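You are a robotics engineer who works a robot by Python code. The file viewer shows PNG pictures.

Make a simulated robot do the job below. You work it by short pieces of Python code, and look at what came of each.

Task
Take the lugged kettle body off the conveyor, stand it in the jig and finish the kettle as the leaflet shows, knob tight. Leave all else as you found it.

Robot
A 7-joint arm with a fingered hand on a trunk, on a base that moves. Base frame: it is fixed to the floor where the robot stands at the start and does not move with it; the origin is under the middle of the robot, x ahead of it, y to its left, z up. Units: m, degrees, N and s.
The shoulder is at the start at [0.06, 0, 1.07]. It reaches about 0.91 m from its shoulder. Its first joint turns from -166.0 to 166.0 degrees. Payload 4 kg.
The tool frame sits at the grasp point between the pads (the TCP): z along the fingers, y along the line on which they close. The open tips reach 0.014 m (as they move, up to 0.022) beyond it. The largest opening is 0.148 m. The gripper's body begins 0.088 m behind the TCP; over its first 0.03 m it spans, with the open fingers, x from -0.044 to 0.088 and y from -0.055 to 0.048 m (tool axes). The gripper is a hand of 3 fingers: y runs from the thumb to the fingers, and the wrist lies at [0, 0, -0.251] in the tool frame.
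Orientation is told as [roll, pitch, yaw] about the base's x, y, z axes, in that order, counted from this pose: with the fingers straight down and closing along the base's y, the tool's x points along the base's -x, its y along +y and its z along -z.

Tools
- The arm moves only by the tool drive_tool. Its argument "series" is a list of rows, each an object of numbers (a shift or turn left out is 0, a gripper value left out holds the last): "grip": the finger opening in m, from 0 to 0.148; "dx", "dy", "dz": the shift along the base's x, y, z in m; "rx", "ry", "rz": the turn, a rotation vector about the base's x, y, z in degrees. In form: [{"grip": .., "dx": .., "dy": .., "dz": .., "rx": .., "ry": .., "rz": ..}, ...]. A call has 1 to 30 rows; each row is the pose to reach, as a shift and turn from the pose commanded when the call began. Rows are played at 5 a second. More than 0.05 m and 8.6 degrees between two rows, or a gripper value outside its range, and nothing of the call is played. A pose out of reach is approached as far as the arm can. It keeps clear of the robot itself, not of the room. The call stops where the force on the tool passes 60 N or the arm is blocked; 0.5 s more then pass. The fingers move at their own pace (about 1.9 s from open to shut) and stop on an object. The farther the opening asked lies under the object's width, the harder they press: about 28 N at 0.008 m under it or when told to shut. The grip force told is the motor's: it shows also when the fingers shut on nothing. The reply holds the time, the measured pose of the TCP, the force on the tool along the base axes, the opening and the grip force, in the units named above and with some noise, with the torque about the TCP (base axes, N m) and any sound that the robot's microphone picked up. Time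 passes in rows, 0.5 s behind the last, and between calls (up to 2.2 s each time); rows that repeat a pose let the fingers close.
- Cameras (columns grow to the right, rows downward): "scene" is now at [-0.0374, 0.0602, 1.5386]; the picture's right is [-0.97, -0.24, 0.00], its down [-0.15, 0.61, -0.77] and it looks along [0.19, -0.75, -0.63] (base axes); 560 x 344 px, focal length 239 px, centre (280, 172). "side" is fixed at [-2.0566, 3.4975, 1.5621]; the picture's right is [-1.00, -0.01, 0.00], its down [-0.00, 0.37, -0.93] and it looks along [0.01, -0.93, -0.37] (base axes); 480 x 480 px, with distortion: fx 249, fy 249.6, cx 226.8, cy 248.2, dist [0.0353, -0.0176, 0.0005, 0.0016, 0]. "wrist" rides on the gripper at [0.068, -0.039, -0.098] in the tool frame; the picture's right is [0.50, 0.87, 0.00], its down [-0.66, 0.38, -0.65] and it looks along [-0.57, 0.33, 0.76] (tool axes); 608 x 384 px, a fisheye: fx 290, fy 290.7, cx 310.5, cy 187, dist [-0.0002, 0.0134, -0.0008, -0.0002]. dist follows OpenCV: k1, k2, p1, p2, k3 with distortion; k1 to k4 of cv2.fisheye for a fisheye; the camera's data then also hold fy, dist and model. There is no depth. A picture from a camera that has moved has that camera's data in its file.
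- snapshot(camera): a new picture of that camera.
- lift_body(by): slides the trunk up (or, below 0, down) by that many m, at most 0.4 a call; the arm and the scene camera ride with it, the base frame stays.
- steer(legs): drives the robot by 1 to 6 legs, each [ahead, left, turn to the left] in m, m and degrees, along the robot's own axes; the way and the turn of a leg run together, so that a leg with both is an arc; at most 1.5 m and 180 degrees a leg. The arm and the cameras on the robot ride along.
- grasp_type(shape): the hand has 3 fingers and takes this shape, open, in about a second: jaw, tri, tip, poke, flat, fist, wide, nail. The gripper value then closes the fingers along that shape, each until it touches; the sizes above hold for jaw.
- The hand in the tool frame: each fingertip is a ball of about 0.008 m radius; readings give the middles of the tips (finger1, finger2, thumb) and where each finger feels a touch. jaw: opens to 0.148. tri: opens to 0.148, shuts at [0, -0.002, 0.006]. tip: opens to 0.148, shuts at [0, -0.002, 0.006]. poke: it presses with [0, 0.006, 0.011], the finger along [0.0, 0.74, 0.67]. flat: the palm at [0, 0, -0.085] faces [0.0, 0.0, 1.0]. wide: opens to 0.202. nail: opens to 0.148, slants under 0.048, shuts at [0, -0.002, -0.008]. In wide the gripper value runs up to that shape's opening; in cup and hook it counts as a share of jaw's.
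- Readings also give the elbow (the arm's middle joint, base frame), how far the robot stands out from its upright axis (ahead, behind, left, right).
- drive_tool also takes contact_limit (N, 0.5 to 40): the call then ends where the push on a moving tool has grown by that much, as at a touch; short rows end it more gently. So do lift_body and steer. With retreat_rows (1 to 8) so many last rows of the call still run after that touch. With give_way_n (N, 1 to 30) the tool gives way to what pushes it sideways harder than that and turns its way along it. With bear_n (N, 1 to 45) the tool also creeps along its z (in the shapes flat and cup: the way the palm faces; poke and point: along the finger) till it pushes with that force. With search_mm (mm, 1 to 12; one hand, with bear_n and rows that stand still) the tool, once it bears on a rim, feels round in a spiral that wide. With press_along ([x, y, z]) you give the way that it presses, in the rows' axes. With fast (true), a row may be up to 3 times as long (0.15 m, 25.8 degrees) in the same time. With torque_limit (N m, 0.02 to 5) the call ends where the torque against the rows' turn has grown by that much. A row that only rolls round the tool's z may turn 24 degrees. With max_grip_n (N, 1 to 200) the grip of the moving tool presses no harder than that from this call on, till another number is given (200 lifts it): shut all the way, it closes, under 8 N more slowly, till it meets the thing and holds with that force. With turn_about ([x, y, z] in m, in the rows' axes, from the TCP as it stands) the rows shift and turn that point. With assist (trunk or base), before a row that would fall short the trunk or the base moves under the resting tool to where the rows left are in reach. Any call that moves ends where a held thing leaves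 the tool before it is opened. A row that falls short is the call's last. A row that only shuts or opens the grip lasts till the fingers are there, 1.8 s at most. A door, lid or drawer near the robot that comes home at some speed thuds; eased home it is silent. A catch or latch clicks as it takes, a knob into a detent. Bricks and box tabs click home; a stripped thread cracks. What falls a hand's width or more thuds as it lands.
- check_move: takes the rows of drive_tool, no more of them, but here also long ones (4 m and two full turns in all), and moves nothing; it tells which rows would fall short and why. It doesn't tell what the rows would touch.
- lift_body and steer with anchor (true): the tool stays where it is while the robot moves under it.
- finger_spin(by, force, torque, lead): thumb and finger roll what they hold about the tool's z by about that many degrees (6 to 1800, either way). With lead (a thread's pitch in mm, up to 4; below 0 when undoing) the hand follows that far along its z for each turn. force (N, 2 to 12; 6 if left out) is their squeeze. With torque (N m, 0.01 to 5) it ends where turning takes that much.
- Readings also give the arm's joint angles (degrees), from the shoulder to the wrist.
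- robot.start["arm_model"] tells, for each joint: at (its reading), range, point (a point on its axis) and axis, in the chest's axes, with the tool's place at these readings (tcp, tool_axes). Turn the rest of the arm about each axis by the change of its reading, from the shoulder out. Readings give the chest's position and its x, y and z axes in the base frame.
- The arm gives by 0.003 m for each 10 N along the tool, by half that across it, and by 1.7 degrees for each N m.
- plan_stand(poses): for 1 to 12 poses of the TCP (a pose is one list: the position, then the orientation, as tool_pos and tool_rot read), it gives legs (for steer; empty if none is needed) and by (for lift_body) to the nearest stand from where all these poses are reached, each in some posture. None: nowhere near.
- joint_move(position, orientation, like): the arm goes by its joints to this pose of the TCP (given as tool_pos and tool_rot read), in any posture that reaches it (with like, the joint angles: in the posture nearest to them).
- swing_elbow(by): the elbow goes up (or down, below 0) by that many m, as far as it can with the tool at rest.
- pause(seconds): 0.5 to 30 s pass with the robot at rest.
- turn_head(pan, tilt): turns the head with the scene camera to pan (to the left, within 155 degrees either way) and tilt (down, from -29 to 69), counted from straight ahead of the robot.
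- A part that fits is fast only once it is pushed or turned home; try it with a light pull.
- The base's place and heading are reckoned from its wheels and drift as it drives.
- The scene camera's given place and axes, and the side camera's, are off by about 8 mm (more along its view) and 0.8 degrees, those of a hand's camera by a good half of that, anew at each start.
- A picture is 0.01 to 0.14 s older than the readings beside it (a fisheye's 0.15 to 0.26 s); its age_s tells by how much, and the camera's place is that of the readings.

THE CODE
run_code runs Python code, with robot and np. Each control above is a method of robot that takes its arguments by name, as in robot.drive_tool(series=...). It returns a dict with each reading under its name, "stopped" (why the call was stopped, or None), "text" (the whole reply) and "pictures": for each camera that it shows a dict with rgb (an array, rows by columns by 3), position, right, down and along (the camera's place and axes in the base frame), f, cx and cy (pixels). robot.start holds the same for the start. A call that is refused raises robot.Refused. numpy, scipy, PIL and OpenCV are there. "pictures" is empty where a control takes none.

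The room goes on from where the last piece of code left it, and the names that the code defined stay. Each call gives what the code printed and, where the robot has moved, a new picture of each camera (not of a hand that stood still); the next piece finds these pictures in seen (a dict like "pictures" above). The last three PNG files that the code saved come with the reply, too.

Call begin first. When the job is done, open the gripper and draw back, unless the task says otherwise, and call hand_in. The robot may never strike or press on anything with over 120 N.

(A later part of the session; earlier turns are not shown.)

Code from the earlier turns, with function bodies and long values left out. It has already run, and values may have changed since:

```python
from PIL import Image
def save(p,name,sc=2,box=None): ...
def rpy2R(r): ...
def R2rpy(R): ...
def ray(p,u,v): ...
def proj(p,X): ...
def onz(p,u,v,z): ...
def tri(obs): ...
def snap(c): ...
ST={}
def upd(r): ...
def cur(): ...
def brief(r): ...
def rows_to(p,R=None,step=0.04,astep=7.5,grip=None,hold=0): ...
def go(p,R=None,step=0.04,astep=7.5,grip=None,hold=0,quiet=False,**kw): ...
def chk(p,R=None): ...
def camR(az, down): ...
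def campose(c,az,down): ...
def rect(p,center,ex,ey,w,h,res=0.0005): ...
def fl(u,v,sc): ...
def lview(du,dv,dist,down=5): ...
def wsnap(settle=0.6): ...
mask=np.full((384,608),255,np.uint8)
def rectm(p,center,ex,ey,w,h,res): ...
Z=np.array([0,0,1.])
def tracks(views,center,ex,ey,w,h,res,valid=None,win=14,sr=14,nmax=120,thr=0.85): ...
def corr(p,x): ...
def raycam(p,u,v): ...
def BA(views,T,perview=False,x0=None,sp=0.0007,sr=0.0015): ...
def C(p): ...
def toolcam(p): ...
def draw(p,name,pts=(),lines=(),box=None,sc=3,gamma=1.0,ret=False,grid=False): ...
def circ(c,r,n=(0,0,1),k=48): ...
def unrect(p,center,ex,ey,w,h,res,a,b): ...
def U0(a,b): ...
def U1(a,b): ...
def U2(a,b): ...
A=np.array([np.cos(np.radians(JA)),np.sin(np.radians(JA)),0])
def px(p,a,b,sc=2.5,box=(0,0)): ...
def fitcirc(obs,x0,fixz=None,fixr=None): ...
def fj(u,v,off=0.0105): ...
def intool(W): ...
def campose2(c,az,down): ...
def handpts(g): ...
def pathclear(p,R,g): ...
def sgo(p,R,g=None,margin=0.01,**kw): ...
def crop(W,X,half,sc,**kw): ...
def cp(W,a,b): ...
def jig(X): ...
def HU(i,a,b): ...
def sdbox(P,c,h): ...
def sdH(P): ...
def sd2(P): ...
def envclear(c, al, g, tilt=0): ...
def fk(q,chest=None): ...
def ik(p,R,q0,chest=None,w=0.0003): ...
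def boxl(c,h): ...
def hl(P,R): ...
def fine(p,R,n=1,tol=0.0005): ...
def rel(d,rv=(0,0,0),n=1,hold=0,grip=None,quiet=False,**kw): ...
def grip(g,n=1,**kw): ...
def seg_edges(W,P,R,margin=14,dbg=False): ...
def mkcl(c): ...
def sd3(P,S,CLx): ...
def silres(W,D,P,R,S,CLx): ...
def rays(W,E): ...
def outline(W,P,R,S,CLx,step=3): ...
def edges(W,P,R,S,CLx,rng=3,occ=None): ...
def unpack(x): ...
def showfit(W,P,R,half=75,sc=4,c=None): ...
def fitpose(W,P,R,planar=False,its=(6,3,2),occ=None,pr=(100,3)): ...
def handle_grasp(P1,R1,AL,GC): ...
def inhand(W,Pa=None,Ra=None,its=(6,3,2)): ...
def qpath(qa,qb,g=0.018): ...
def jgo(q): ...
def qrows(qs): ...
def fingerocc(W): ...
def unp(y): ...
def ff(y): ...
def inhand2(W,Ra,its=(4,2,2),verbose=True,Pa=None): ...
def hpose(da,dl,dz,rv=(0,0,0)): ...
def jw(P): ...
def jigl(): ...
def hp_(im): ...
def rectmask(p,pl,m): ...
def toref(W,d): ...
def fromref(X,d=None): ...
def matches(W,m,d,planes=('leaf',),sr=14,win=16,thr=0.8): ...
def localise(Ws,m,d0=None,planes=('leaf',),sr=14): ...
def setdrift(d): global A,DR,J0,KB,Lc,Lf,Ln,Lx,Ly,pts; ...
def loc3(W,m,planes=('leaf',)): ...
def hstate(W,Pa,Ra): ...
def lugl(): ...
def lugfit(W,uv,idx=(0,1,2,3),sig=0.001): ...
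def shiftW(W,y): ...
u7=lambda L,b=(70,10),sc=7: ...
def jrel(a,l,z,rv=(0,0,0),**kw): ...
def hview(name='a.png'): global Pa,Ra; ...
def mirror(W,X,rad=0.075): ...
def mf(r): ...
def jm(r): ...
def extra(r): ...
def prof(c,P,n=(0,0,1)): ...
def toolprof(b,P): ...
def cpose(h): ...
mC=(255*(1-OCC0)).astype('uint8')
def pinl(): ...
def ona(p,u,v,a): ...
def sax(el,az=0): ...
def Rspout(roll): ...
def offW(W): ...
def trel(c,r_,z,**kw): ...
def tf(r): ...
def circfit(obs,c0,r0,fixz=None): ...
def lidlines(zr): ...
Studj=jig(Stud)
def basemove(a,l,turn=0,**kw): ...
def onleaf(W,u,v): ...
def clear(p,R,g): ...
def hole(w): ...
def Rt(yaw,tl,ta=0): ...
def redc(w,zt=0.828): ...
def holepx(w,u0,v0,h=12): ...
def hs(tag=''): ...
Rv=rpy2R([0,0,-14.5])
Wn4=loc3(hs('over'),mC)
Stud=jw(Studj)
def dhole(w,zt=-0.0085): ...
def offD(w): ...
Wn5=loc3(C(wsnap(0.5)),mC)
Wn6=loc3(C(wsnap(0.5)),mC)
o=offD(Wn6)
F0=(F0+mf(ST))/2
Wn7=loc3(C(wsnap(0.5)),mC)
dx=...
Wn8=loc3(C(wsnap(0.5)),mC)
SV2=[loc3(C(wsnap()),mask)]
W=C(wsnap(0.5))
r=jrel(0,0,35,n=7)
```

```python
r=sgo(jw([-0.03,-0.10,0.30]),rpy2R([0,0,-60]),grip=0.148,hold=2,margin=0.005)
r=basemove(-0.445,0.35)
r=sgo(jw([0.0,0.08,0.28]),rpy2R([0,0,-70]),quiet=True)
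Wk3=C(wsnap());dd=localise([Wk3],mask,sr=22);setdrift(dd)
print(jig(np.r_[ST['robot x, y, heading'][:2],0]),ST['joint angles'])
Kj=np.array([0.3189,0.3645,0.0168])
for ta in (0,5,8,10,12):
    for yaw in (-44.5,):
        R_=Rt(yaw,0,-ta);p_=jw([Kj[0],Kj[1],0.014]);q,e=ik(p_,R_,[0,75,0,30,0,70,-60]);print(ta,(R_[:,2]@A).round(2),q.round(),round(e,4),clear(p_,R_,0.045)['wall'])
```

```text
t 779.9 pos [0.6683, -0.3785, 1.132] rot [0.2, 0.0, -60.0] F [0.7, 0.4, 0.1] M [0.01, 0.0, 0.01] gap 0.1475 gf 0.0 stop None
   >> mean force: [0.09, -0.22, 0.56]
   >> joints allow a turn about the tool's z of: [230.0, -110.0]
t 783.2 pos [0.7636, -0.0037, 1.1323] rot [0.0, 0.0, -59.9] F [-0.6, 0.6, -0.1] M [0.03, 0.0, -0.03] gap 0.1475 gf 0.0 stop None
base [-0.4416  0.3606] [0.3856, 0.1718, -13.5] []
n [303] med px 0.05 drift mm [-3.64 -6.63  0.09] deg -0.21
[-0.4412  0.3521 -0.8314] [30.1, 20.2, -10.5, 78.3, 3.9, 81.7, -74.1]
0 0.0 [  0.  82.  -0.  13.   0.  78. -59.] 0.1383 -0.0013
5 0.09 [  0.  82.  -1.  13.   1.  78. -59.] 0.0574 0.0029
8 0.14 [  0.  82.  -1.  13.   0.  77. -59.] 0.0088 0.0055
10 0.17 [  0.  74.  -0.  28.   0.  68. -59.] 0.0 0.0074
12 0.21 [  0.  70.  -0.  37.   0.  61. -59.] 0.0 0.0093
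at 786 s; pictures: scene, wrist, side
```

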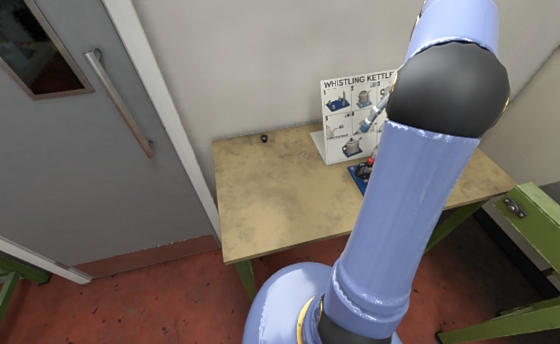

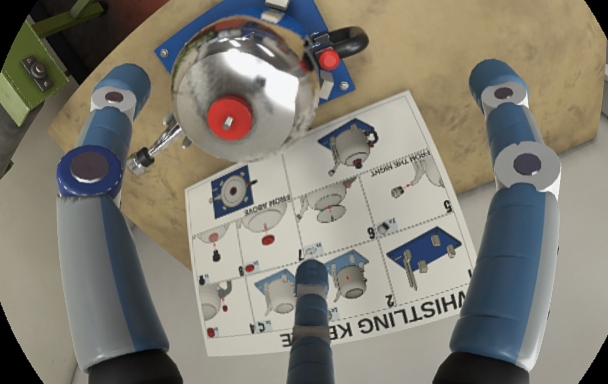

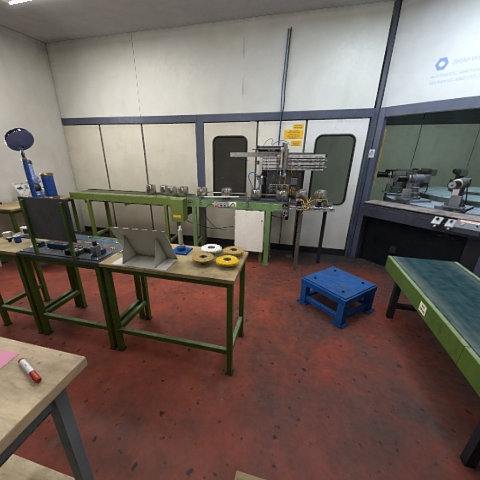

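```python
Rn=Rt(-104.5,0,-10)
for z_ in (0.06,0.014): print(clear(jw([Kj[0],Kj[1],z_]),Rn,0.045),ik(jw([Kj[0],Kj[1],z_]),Rn,[0,75,0,30,0,70,0]))
r=sgo(jw([0.10,0.36,0.22]),Rt(-75,0,-5),quiet=True)
r=sgo(jw([0.21,0.36,0.075]),Rt(-50,0,-10),grip=0.09,quiet=True);print(ST['joint angles'])
NV=[C(wsnap())]
r=sgo(jw([0.28,0.31,0.07]),Rn,grip=0.06,step=0.02,quiet=True);print(ST['joint angles'])
NV.append(C(wsnap()))
r=sgo(jw([Kj[0]-0.006,Kj[1],0.055]),Rn,grip=0.046,step=0.02);print(ST['joint angles'])
NV.append(C(wsnap()))
KT=jw(Kj)
Image.fromarray(np.hstack([crop(w,KT-Z*0.012,45,6,gamma=0.6,pts=[KT]) for w in NV])).save('a.png')
```

```text
{'kettle': 0.35, 'table': 0.0512, 'leaf': 0.1325, 'spout': 0.4831, 'blocks': 0.3377, 'handle': 0.3333, 'wall': 0.0346, 'stud': 0.4122, 'whistle': 0.5204} (array([ 0.1094, 72.3859, -0.2001, 23.6329,  0.0283, 73.9885,  0.9803]), np.float64(3.3102206975015313e-06))
{'kettle': 0.3456, 'table': 0.0052, 'leaf': 0.1325, 'spout': 0.4784, 'blocks': 0.3318, 'handle': 0.328, 'wall': 0.0346, 'stud': 0.4019, 'whistle': 0.5145} (array([ 0.0958, 74.023 , -0.2253, 28.4323,  0.054 , 67.5522,  0.9845]), np.float64(1.870544418947952e-07))
[3.8, 42.7, 5.3, 79.3, -4.8, 48.1, -50.7]
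[2.6, 56.9, -5.8, 52.6, 6.4, 60.8, -6.9]
t 794.3 pos [1.1176, -0.0032, 0.8871] rot [9.7, -0.2, -104.4] F [0.6, 0.8, -0.1] M [0.0, 0.0, 0.0] gap 0.0451 gf 0.0 stop None
   >> joints allow a turn about the tool's z of: [180.0, -180.0]
[-1.7, 68.4, -6.2, 32.5, 5.9, 69.4, -0.6]
at 795 s; pictures: scene, wrist, side, a.png
```

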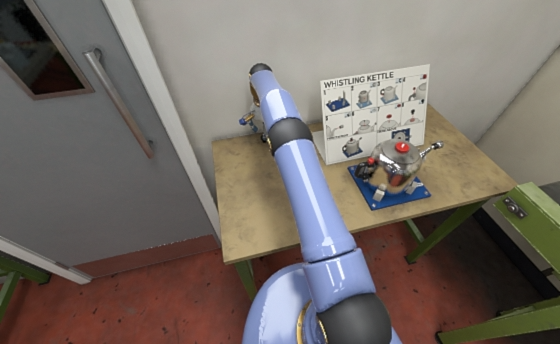

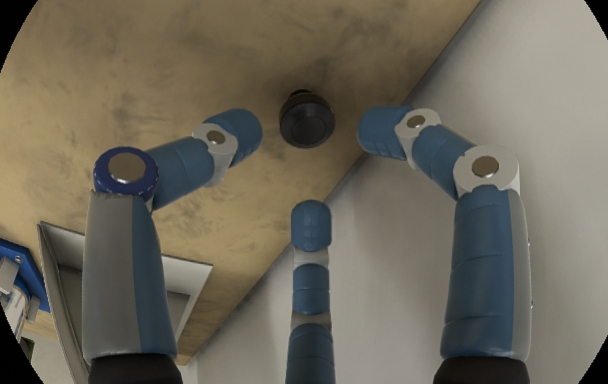

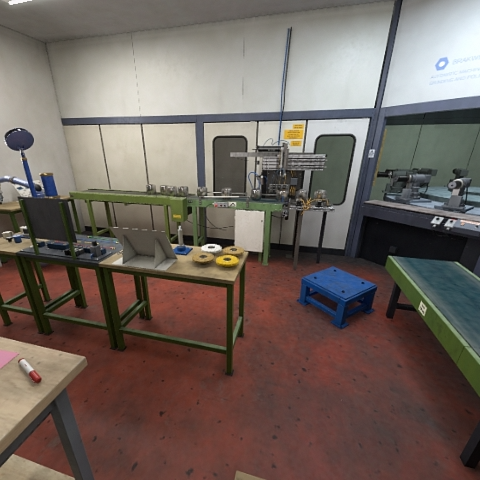

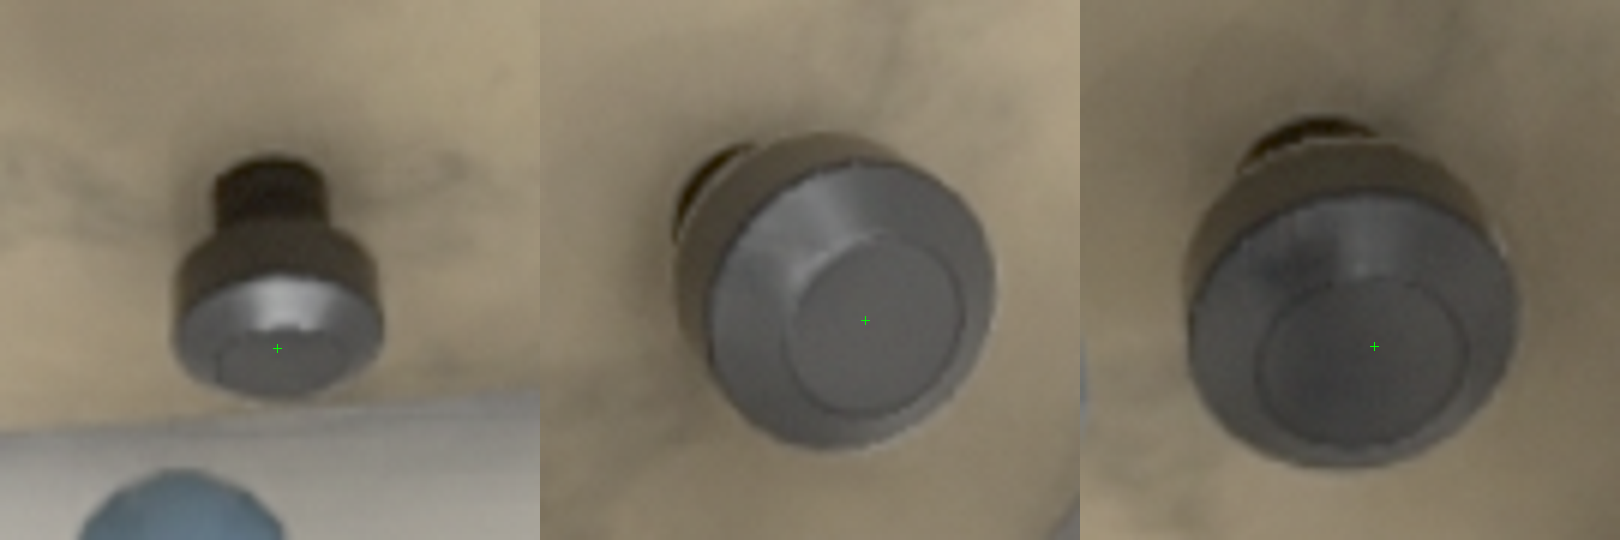

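```python
KT,e=tri([cp(NV[0],281,362),cp(NV[1],874,325),cp(NV[2],1362,362)]);print(np.round(jig(KT)*1e3,1),e,KT)
KP=[(0,0.009),(-0.004,0.015),(-0.013,0.015),(-0.030,0.009)]
Image.fromarray(np.hstack([crop(w,KT-Z*0.012,45,6,gamma=0.6,lines=prof(KT,KP)) for w in NV])).save('a.png')
```

```text
[317.1 364.8  20.7] [0.3, 0.5, 0.4] [ 1.1231 -0.0053  0.8521]
at 795 s; pictures: a.png
```

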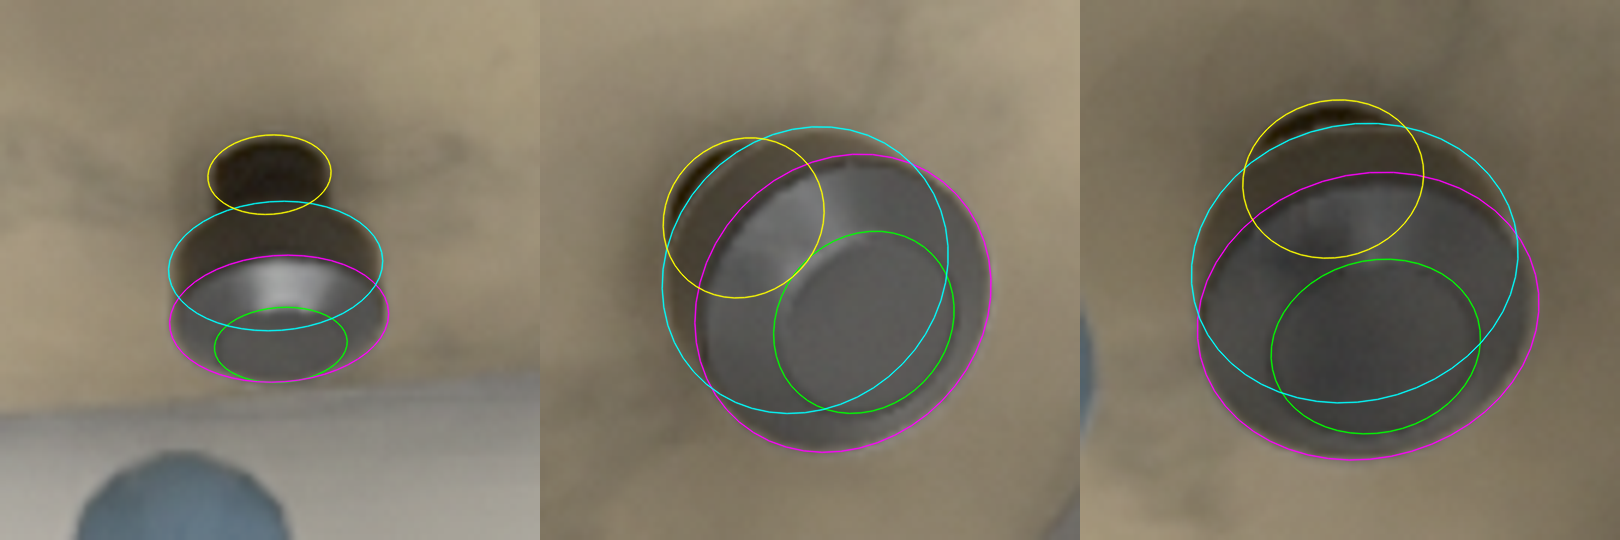

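```python
KP=[(0,0.0088),(-0.0035,0.0145),(-0.012,0.0145),(-0.0295,0.0085)]
pg=KT-Z*0.0078-Rn[:,2]*0.006
r=go(pg-Rn[:,2]*0.018,Rn,step=0.01,grip=0.042,hold=1,quiet=True)
W=fine(pg-Rn[:,2]*0.018,Rn)
Image.fromarray(crop(W,KT-Z*0.012,60,6,gamma=0.6,lines=prof(KT,KP))).save('a.png')
r=go(pg,Rn,step=0.004,contact_limit=2)
W=fine(pg,Rn)
Image.fromarray(crop(W,KT-Z*0.012,70,6,gamma=0.6,lines=prof(KT,KP))).save('b.png')
```

```text
fine err mm [ 0.3  0.5 -0.2] [0.2 0.3 0.5]
t 798.8 pos [1.1221, -0.0036, 0.8493] rot [9.9, 0.0, -104.4] F [-0.4, 1.2, 0.1] M [-0.01, 0.01, -0.01] gap 0.0413 gf 0.1 stop None
   >> joints allow a turn about the tool's z of: [180.0, -180.0]
fine err mm [-1.1  0.5  1. ] [-0.  -0.1 -0. ]
at 800 s; pictures: scene, wrist, side, a.png, b.png
```

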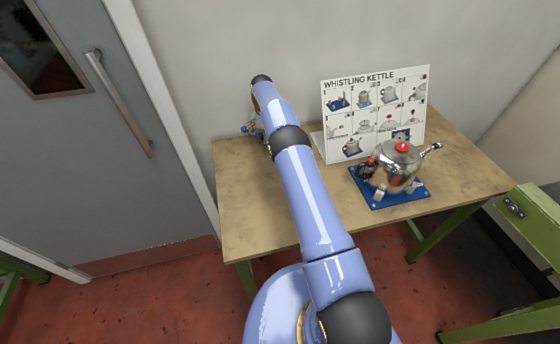

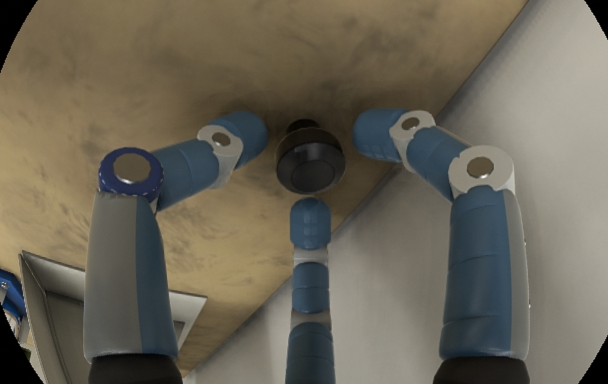

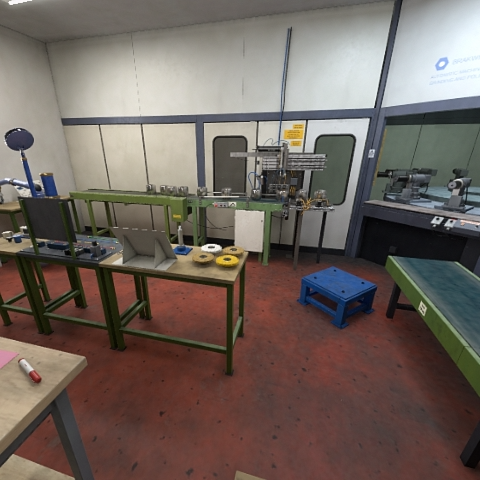

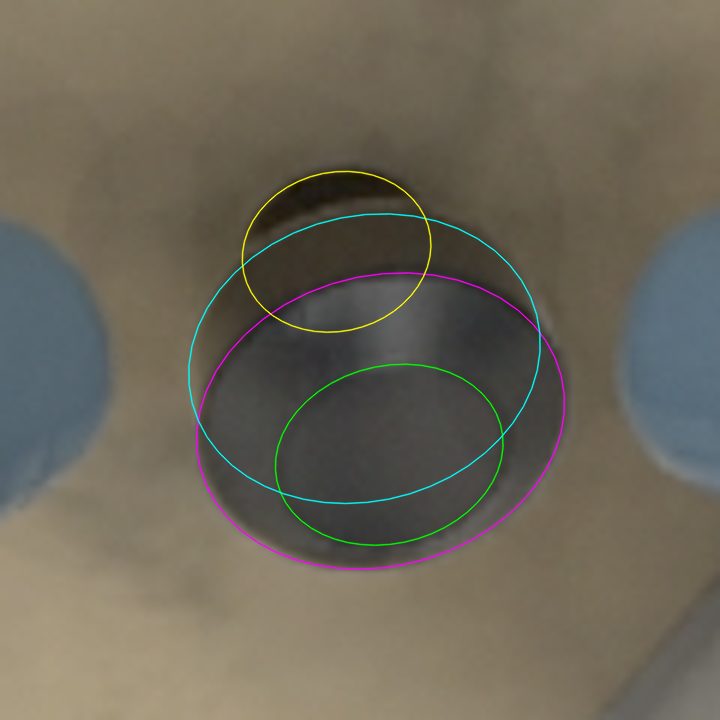

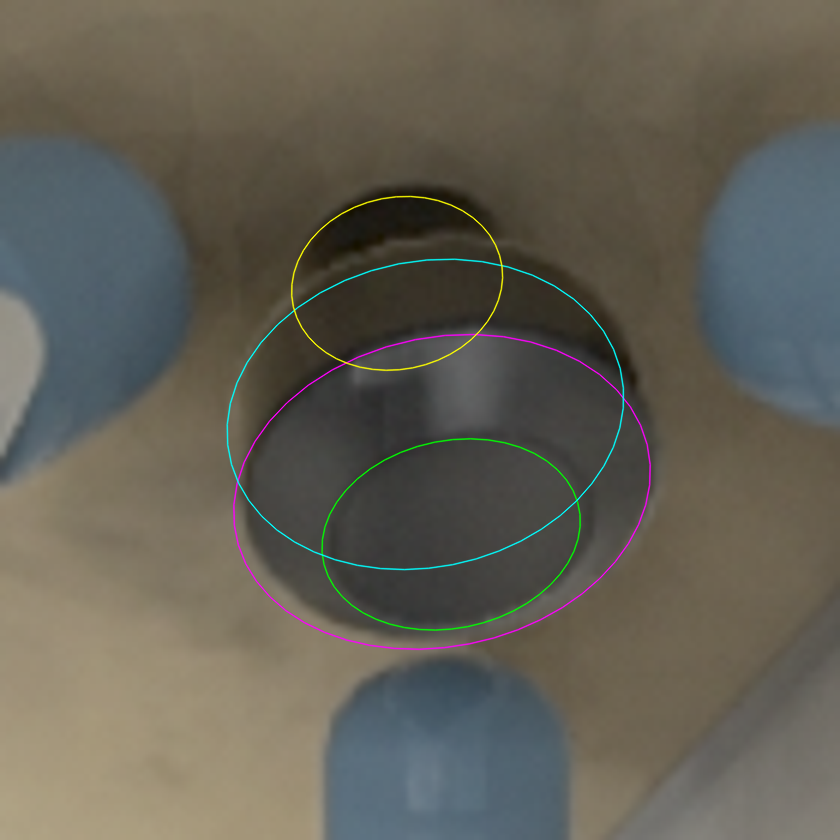

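```python
KP=[(0,0.0088),(-0.0035,0.0145),(-0.014,0.0145),(-0.0295,0.0085)]
r=grip(0.033,n=2)
r=grip(0.0,n=4,max_grip_n=6)
Wq0=C(wsnap(0.5))
r=rel([0,0,0.005],n=3,hold=2)
Wq1=C(wsnap(0.5))
Image.fromarray(np.hstack([crop(toolcam(w),[0,0,0.008],60,6,gamma=0.6) for w in (W,Wq0,Wq1)])).save('a.png')
```

```text
t 801.5 pos [1.123, -0.0055, 0.8488] rot [9.9, 0.0, -104.4] F [-0.5, -0.1, -0.2] M [0.02, 0.02, 0.0] gap 0.0314 gf 0.0 stop None
   >> mean force: [0.15, -0.12, -0.07]
   >> joints allow a turn about the tool's z of: [180.0, -180.0]
   tips [[0.0213, 0.0126, 0.0053], [-0.0206, 0.0118, 0.0057], [0.0003, -0.0239, 0.0058]]
t 802.8 pos [1.123, -0.0055, 0.8487] rot [9.9, 0.0, -104.4] F [0.1, 0.4, -0.3] M [0.01, -0.01, 0.03] gap 0.0266 gf 5.6 stop None
   >> mean force: [-0.02, -0.23, 0.14]
   >> touch: [[0.0135, 0.008, 0.0052], [-0.0121, 0.0082, 0.0049], [0.0013, -0.0145, 0.0075]]
   >> joints allow a turn about the tool's z of: [180.0, -180.0]
   tips [[0.0174, 0.011, 0.0057], [-0.0182, 0.01, 0.0061], [-0.0005, -0.02, 0.0068]]
t 804.4 pos [1.1226, -0.0048, 0.8546] rot [9.9, 0.0, -104.4] F [0.3, 0.3, 0.5] M [-0.03, 0.05, 0.0] gap 0.0266 gf 6.2 stop None
   >> mean force: [-0.2, 0.13, 0.32]
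   >> touch: [[0.0135, 0.0086, 0.0041], [-0.0133, 0.0081, 0.0051], [0.0007, -0.0156, 0.0071]]
   >> joints allow a turn about the tool's z of: [180.0, -180.0]
at 805 s; pictures: scene, wrist, side
```

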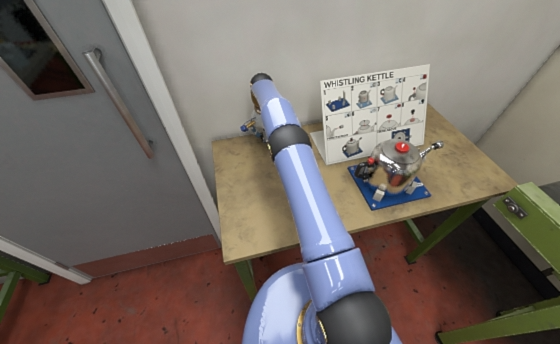

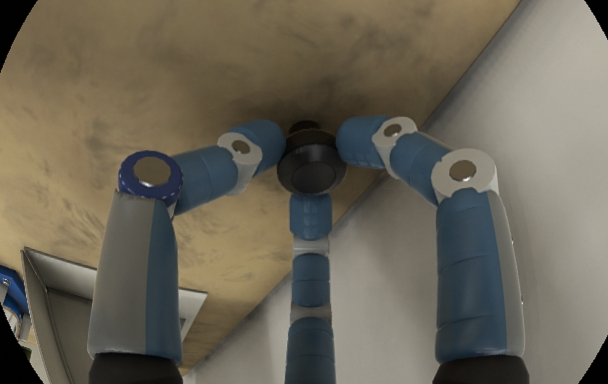

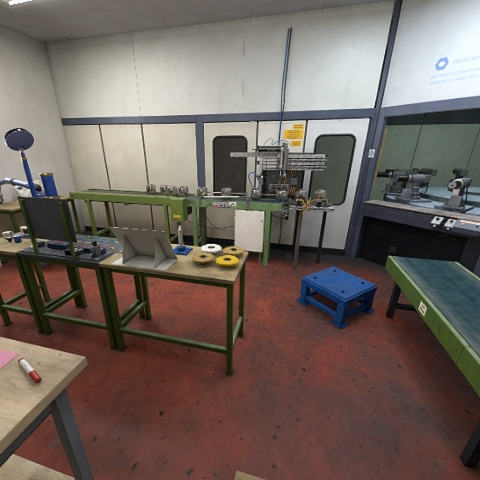

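```python
Image.fromarray(np.hstack([crop(toolcam(w),[0,0,0.008],60,6,gamma=0.6) for w in (Wq0,Wq1)])).save('a.png')
r=jrel(-270,-65,3,n=22,hold=1)
Wq2=C(wsnap(0.5))
Image.fromarray(np.hstack([crop(toolcam(w),[0,0,0.008],60,6,gamma=0.6) for w in (Wq1,Wq2)])).save('b.png')
print(jig(Wq2['tp']),ST['joint angles'])
```

```text
t 809.8 pos [0.8443, 0.0004, 0.8583] rot [9.6, 0.0, -104.4] F [0.1, 0.0, -0.6] M [-0.03, -0.02, -0.01] gap 0.0257 gf 6.2 stop None
   >> touch: [[0.014, 0.0066, 0.0056], [-0.0138, 0.0072, 0.0052], [0.0015, -0.0147, 0.0063]]
   >> joints allow a turn about the tool's z of: [240.0, -220.0]
[0.0458 0.2996 0.0271] [6.4, 26.0, -3.2, 120.5, 6.9, 24.2, -14.2]
at 810 s; pictures: scene, wrist, side, a.png, b.png
```

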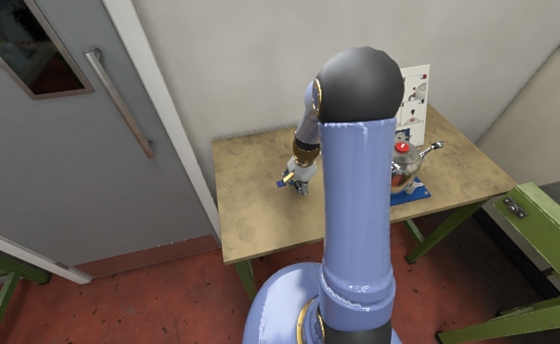

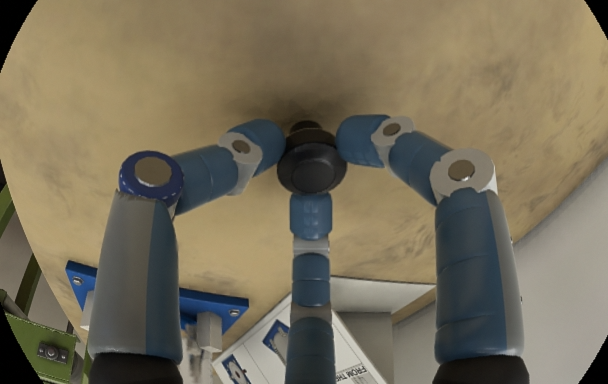

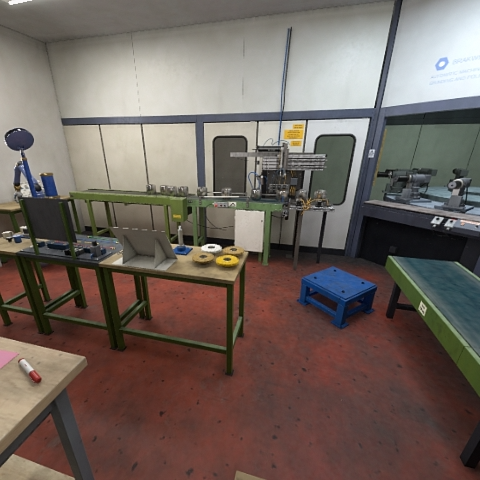

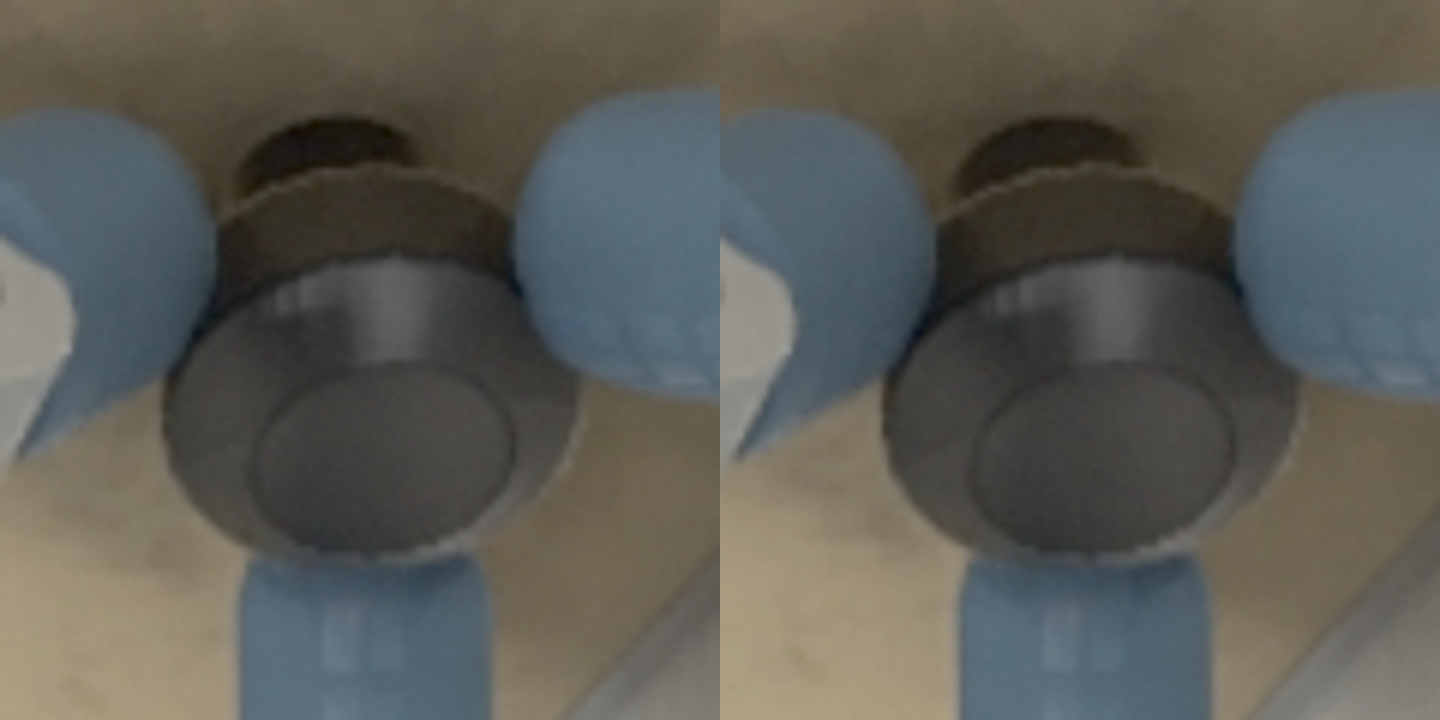

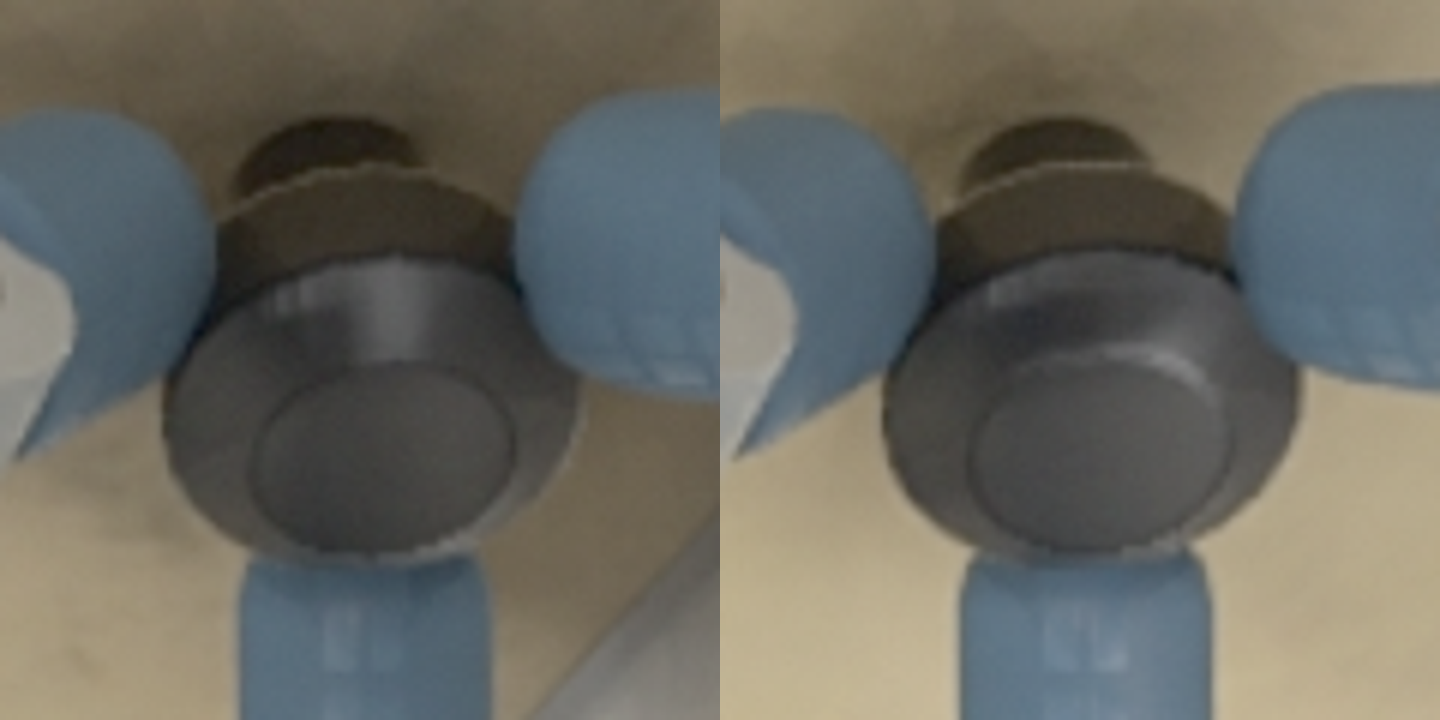

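```python
r=jrel(0,0,-3,rv=(0,1.5,0),n=2,quiet=True)
r=rel([0,0,-0.011],n=11,contact_limit=1.5);print(jig(cur()[0]))
Wq3=C(wsnap(0.5));print(mf(ST))
r=grip(0.045,n=2)
Wq4=C(wsnap(0.5))
r=rel([0,0,0.035],n=4,quiet=True)
Rk=rpy2R([0,0,-75])
r=go(cur()[0],Rk,astep=6);print(ST['joint angles'])
NV=[Wq4,C(wsnap())]
K2=Wq4['tp']+Wq4['tR'][:,2]*0.006+Z*0.0075
Image.fromarray(np.hstack([crop(w,K2-Z*0.012,50,7,gamma=0.6,pts=[K2]) for w in NV])).save('a.png')
```

```text
t 813.5 pos [0.8444, -0.0017, 0.8491] rot [8.2, 0.1, -104.4] F [0.5, 0.6, 0.4] M [-0.03, 0.0, 0.02] gap 0.0266 gf 5.8 stop stopped in row 9: the force on the tool changed by as much as was asked; the commanded pose now lies on the row's line, as far along as the tool got
   >> touch: [[0.0141, 0.0087, 0.0048], [-0.0136, 0.0077, 0.0048], [0.0009, -0.0138, 0.0064]]
   >> joints allow a turn about the tool's z of: [240.0, -220.0]
   >> stopped in row 9: the force on the tool changed by as much as was asked; the commanded pose now lies on the row's line, as far along as the tool got
[0.0463 0.2988 0.0177]
[-0.1994 -0.2682  0.58  ]
t 815.5 pos [0.8445, -0.0018, 0.8489] rot [8.3, 0.0, -104.4] F [-0.7, -0.4, 0.5] M [0.03, -0.01, 0.0] gap 0.045 gf 0.1 stop None
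   >> mean force: [-0.09, 0.03, 0.15]
   >> joints allow a turn about the tool's z of: [240.0, -220.0]
   tips [[0.0252, 0.0152, 0.0064], [-0.0264, 0.015, 0.0067], [0.0001, -0.0311, 0.0051]]
t 818.6 pos [0.8439, -0.0014, 0.8833] rot [-0.2, 0.1, -75.1] F [-0.1, 0.1, -0.6] M [-0.02, 0.03, -0.04] gap 0.045 gf 0.0 stop None
   >> joints allow a turn about the tool's z of: [260.0, -190.0]
[9.8, 27.5, 1.8, 110.4, -1.3, 42.3, -35.5]
at 819 s; pictures: scene, wrist, side, a.png
```

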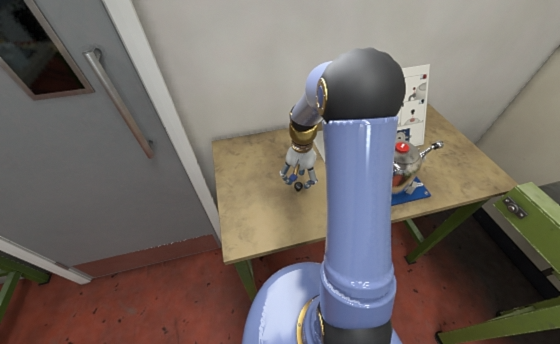

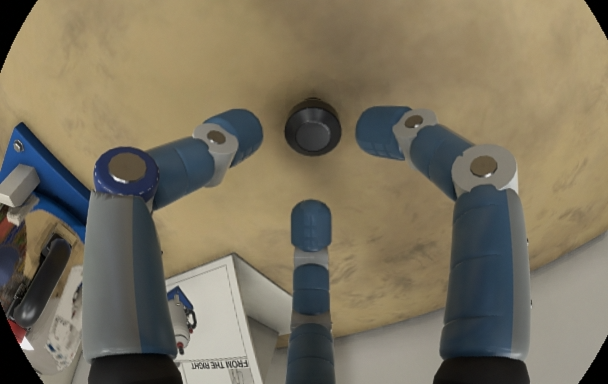

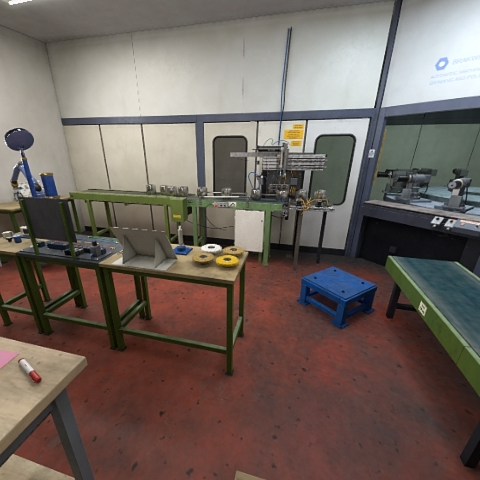

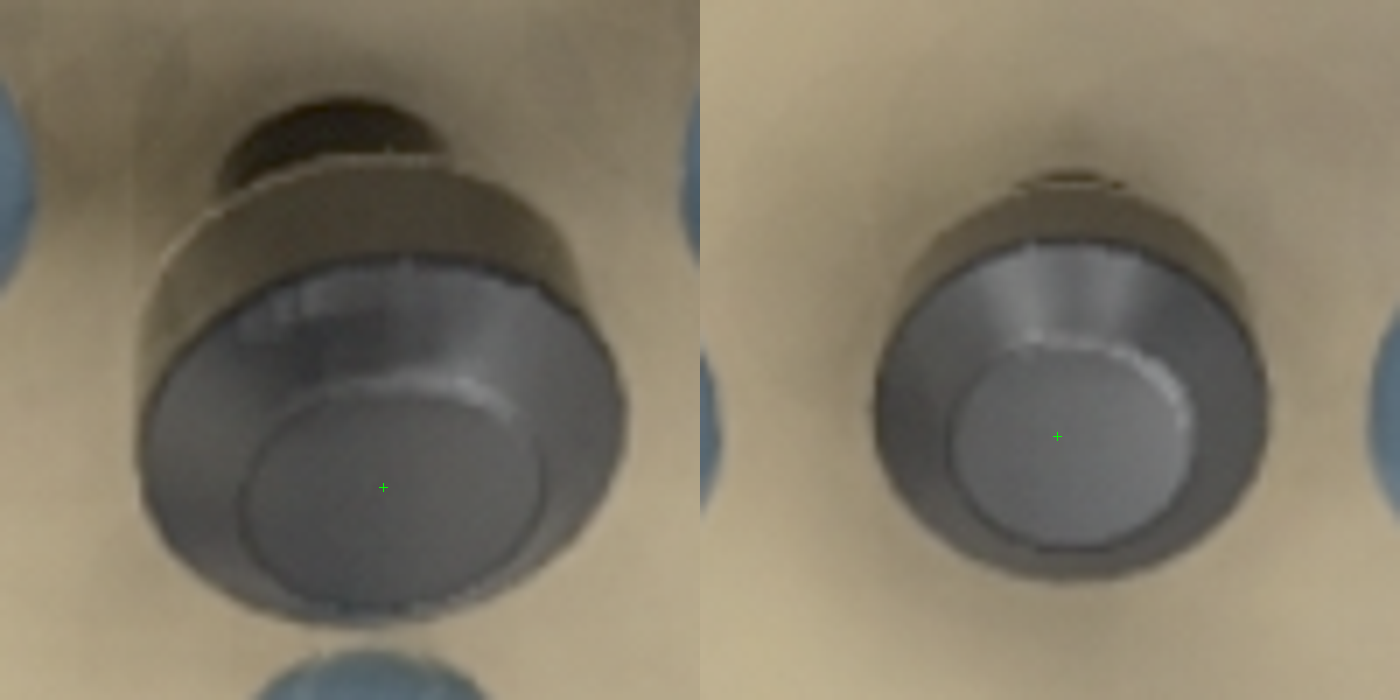

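```python
K2,e=tri([cp(NV[0],393,499),cp(NV[1],1072,444)]);print(np.round(jig(K2)*1e3,1),e)
zt=0.8505
print([np.round(jig(onz(*o,zt))*1e3,1) for o in (cp(NV[0],393,499),cp(NV[1],1072,444))])
Rk=rpy2R([0,0,-20])
r=go(cur()[0],Rk,astep=7,quiet=True);NV.append(C(wsnap()))
Rk2=rpy2R([0,0,-130])
r=go(cur()[0],Rk2,astep=7,quiet=True);NV.append(C(wsnap()))
r=go(cur()[0],rpy2R([0,0,-60]),astep=7,quiet=True)
Image.fromarray(np.hstack([crop(w,K2-Z*0.012,45,6,gamma=0.6,lines=prof(K2,KP)) for w in NV[1:]])).save('a.png')
```

```text
[ 46.7 300.4  21.7] [0.3, 0.3]
[array([ 48.2, 298.5,  19.1]), array([ 48.2, 299.6,  19.1])]
at 828 s; pictures: scene, wrist, side, a.png
```

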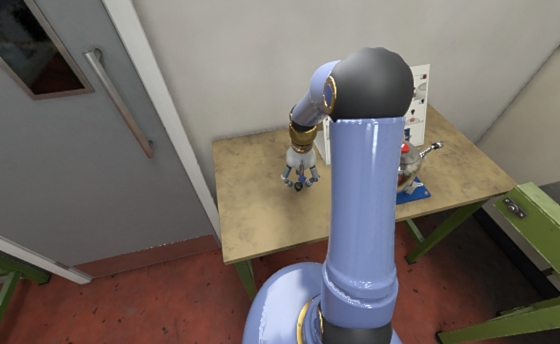

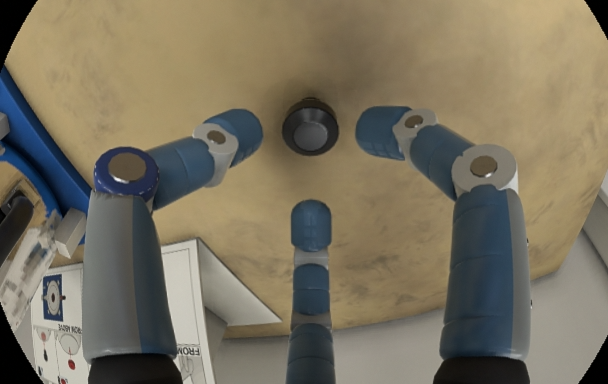

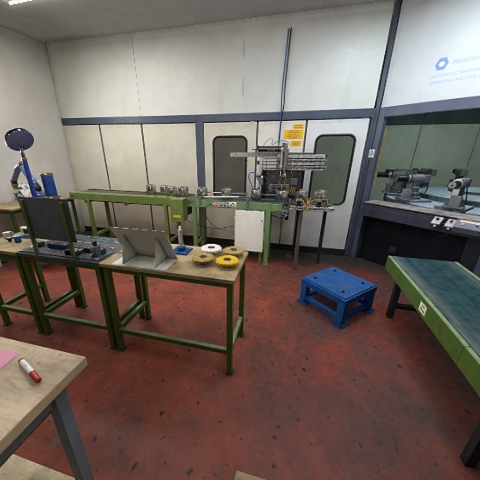

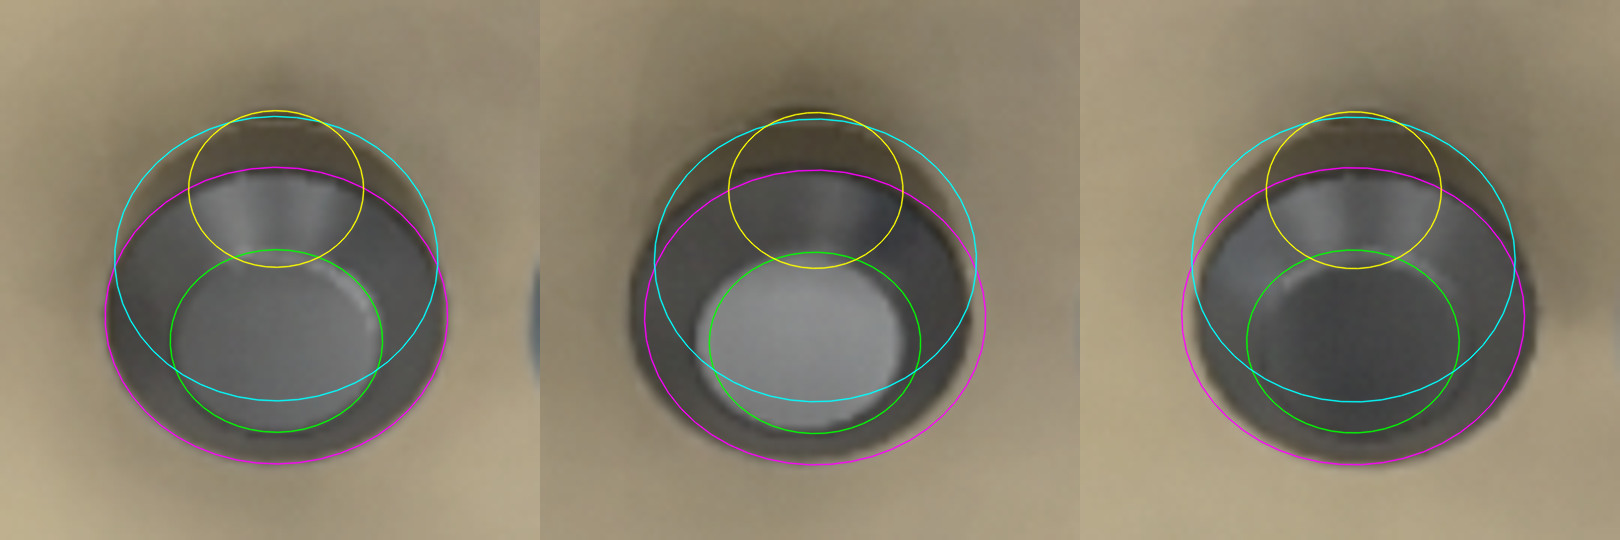

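```python
K2,e=tri([cp(NV[1],277,343),cp(NV[2],799,343),cp(NV[3],1366,343)]);print(np.round(jig(K2)*1e3,1),e,K2)
Rk=rpy2R([0,0,-60])
pg=K2-Z*0.0088+Z*0.006
r=go(pg+Z*0.018,Rk,step=0.01,grip=0.040,hold=1,quiet=True)
r=go(pg,Rk,step=0.004,contact_limit=2)
W=fine(pg,Rk)
kb=np.array([0,0,-0.0028])
KL=[circ(kb-np.array([0,0,z_]),r_) for z_,r_ in KP]
Image.fromarray(crop(toolcam(W),[0,0,0.008],60,7,gamma=0.6,lines=KL)).save('a.png')
```

```text
[ 47.9 299.7  19.9] [0.6, 0.3, 0.3] [ 0.8462 -0.0012  0.8513]
t 830.7 pos [0.8473, -0.0013, 0.8485] rot [-0.2, 0.3, -60.4] F [-1.0, 1.1, 0.2] M [0.03, 0.01, -0.01] gap 0.0388 gf 0.0 stop None
   >> joints allow a turn about the tool's z of: [270.0, -170.0]
fine err mm [1.2 0.2 1.5] [ 0.   0.2 -0.1]
at 832 s; pictures: scene, wrist, side, a.png
```

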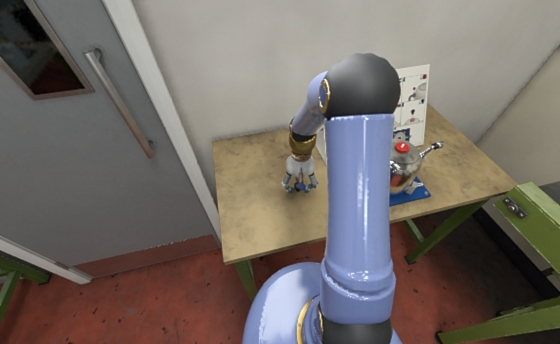

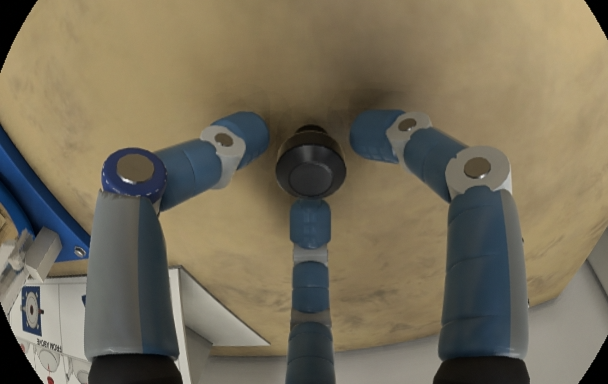

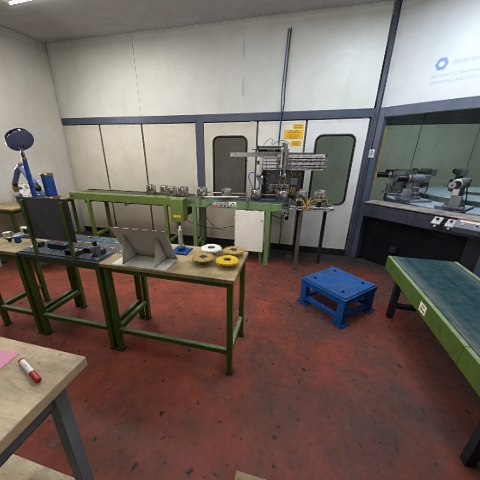

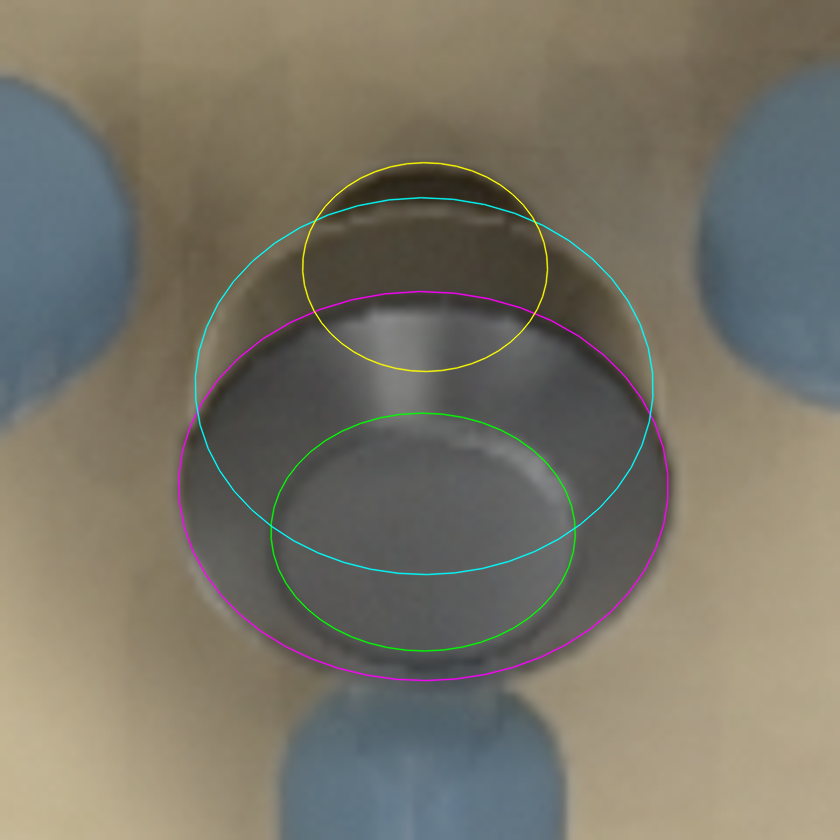

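```python
r=grip(0.033,n=2)
r=grip(0.0,n=4,max_grip_n=10)
Wq0=C(wsnap(0.5));print(mf(ST),Wq0['tp'])
r=rel([0,0,-0.001],hold=3);print(mf(r))
Wq1=C(wsnap(0.5));print(mf(ST),Wq1['tp'])
r=rel([0,0,0.009],n=3,hold=2)
Wq2=C(wsnap(0.5))
kb=np.array([0,0,-0.0038]);KL=[circ(kb-np.array([0,0,z_]),r_) for z_,r_ in KP]
Image.fromarray(np.hstack([crop(toolcam(w),[0,0,0.008],55,5,gamma=0.6,lines=KL) for w in (Wq0,Wq1,Wq2)])).save('a.png')
```

```text
t 833.4 pos [0.8445, -0.0019, 0.8465] rot [0.2, -0.1, -59.8] F [0.0, 1.0, -0.6] M [0.01, -0.01, 0.0] gap 0.032 gf 0.0 stop None
   >> mean force: [0.21, -0.1, -0.08]
   >> joints allow a turn about the tool's z of: [270.0, -170.0]
   tips [[0.0215, 0.0121, 0.0063], [-0.0208, 0.0118, 0.0067], [0.0005, -0.0241, 0.0059]]
t 834.9 pos [0.8445, -0.0019, 0.8464] rot [0.2, -0.1, -59.8] F [-0.1, 0.4, -0.1] M [-0.01, 0.0, 0.0] gap 0.0256 gf 10.1 stop None
   >> mean force: [0.11, -0.15, 0.11]
   >> touch: [[0.014, 0.0075, 0.0063], [-0.012, 0.0069, 0.0057], [0.0019, -0.0149, 0.0055]]
   >> joints allow a turn about the tool's z of: [270.0, -170.0]
   tips [[0.0183, 0.0098, 0.0063], [-0.0168, 0.01, 0.0058], [0.0001, -0.02, 0.0059]]
[-0.0414 -0.3204  0.11  ] [ 0.845  -0.0014  0.847 ]
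t 836.3 pos [0.8458, -0.0014, 0.8466] rot [0.2, 0.0, -59.8] F [-0.1, 0.9, 0.7] M [0.02, 0.03, 0.03] gap 0.026 gf 10.2 stop None
   >> mean force: [-0.18, -0.41, 0.58]
   >> touch: [[0.0131, 0.007, 0.0056], [-0.0134, 0.007, 0.0068], [0.0008, -0.0147, 0.0054]]
   >> joints allow a turn about the tool's z of: [270.0, -170.0]
[-0.072  -0.4419  0.58  ]
[-0.2183  0.0057  0.74  ] [ 0.8455 -0.0015  0.8471]
t 837.9 pos [0.8459, -0.0007, 0.8561] rot [0.2, -0.1, -59.8] F [0.2, 0.7, 0.2] M [0.04, -0.01, -0.01] gap 0.0258 gf 10.2 stop None
   >> mean force: [0.04, 0.06, -0.23]
   >> touch: [[0.0141, 0.0062, 0.0061], [-0.013, 0.0069, 0.0059], [0.0009, -0.0146, 0.0055]]
   >> joints allow a turn about the tool's z of: [270.0, -170.0]
at 838 s; pictures: scene, wrist, side, a.png
```

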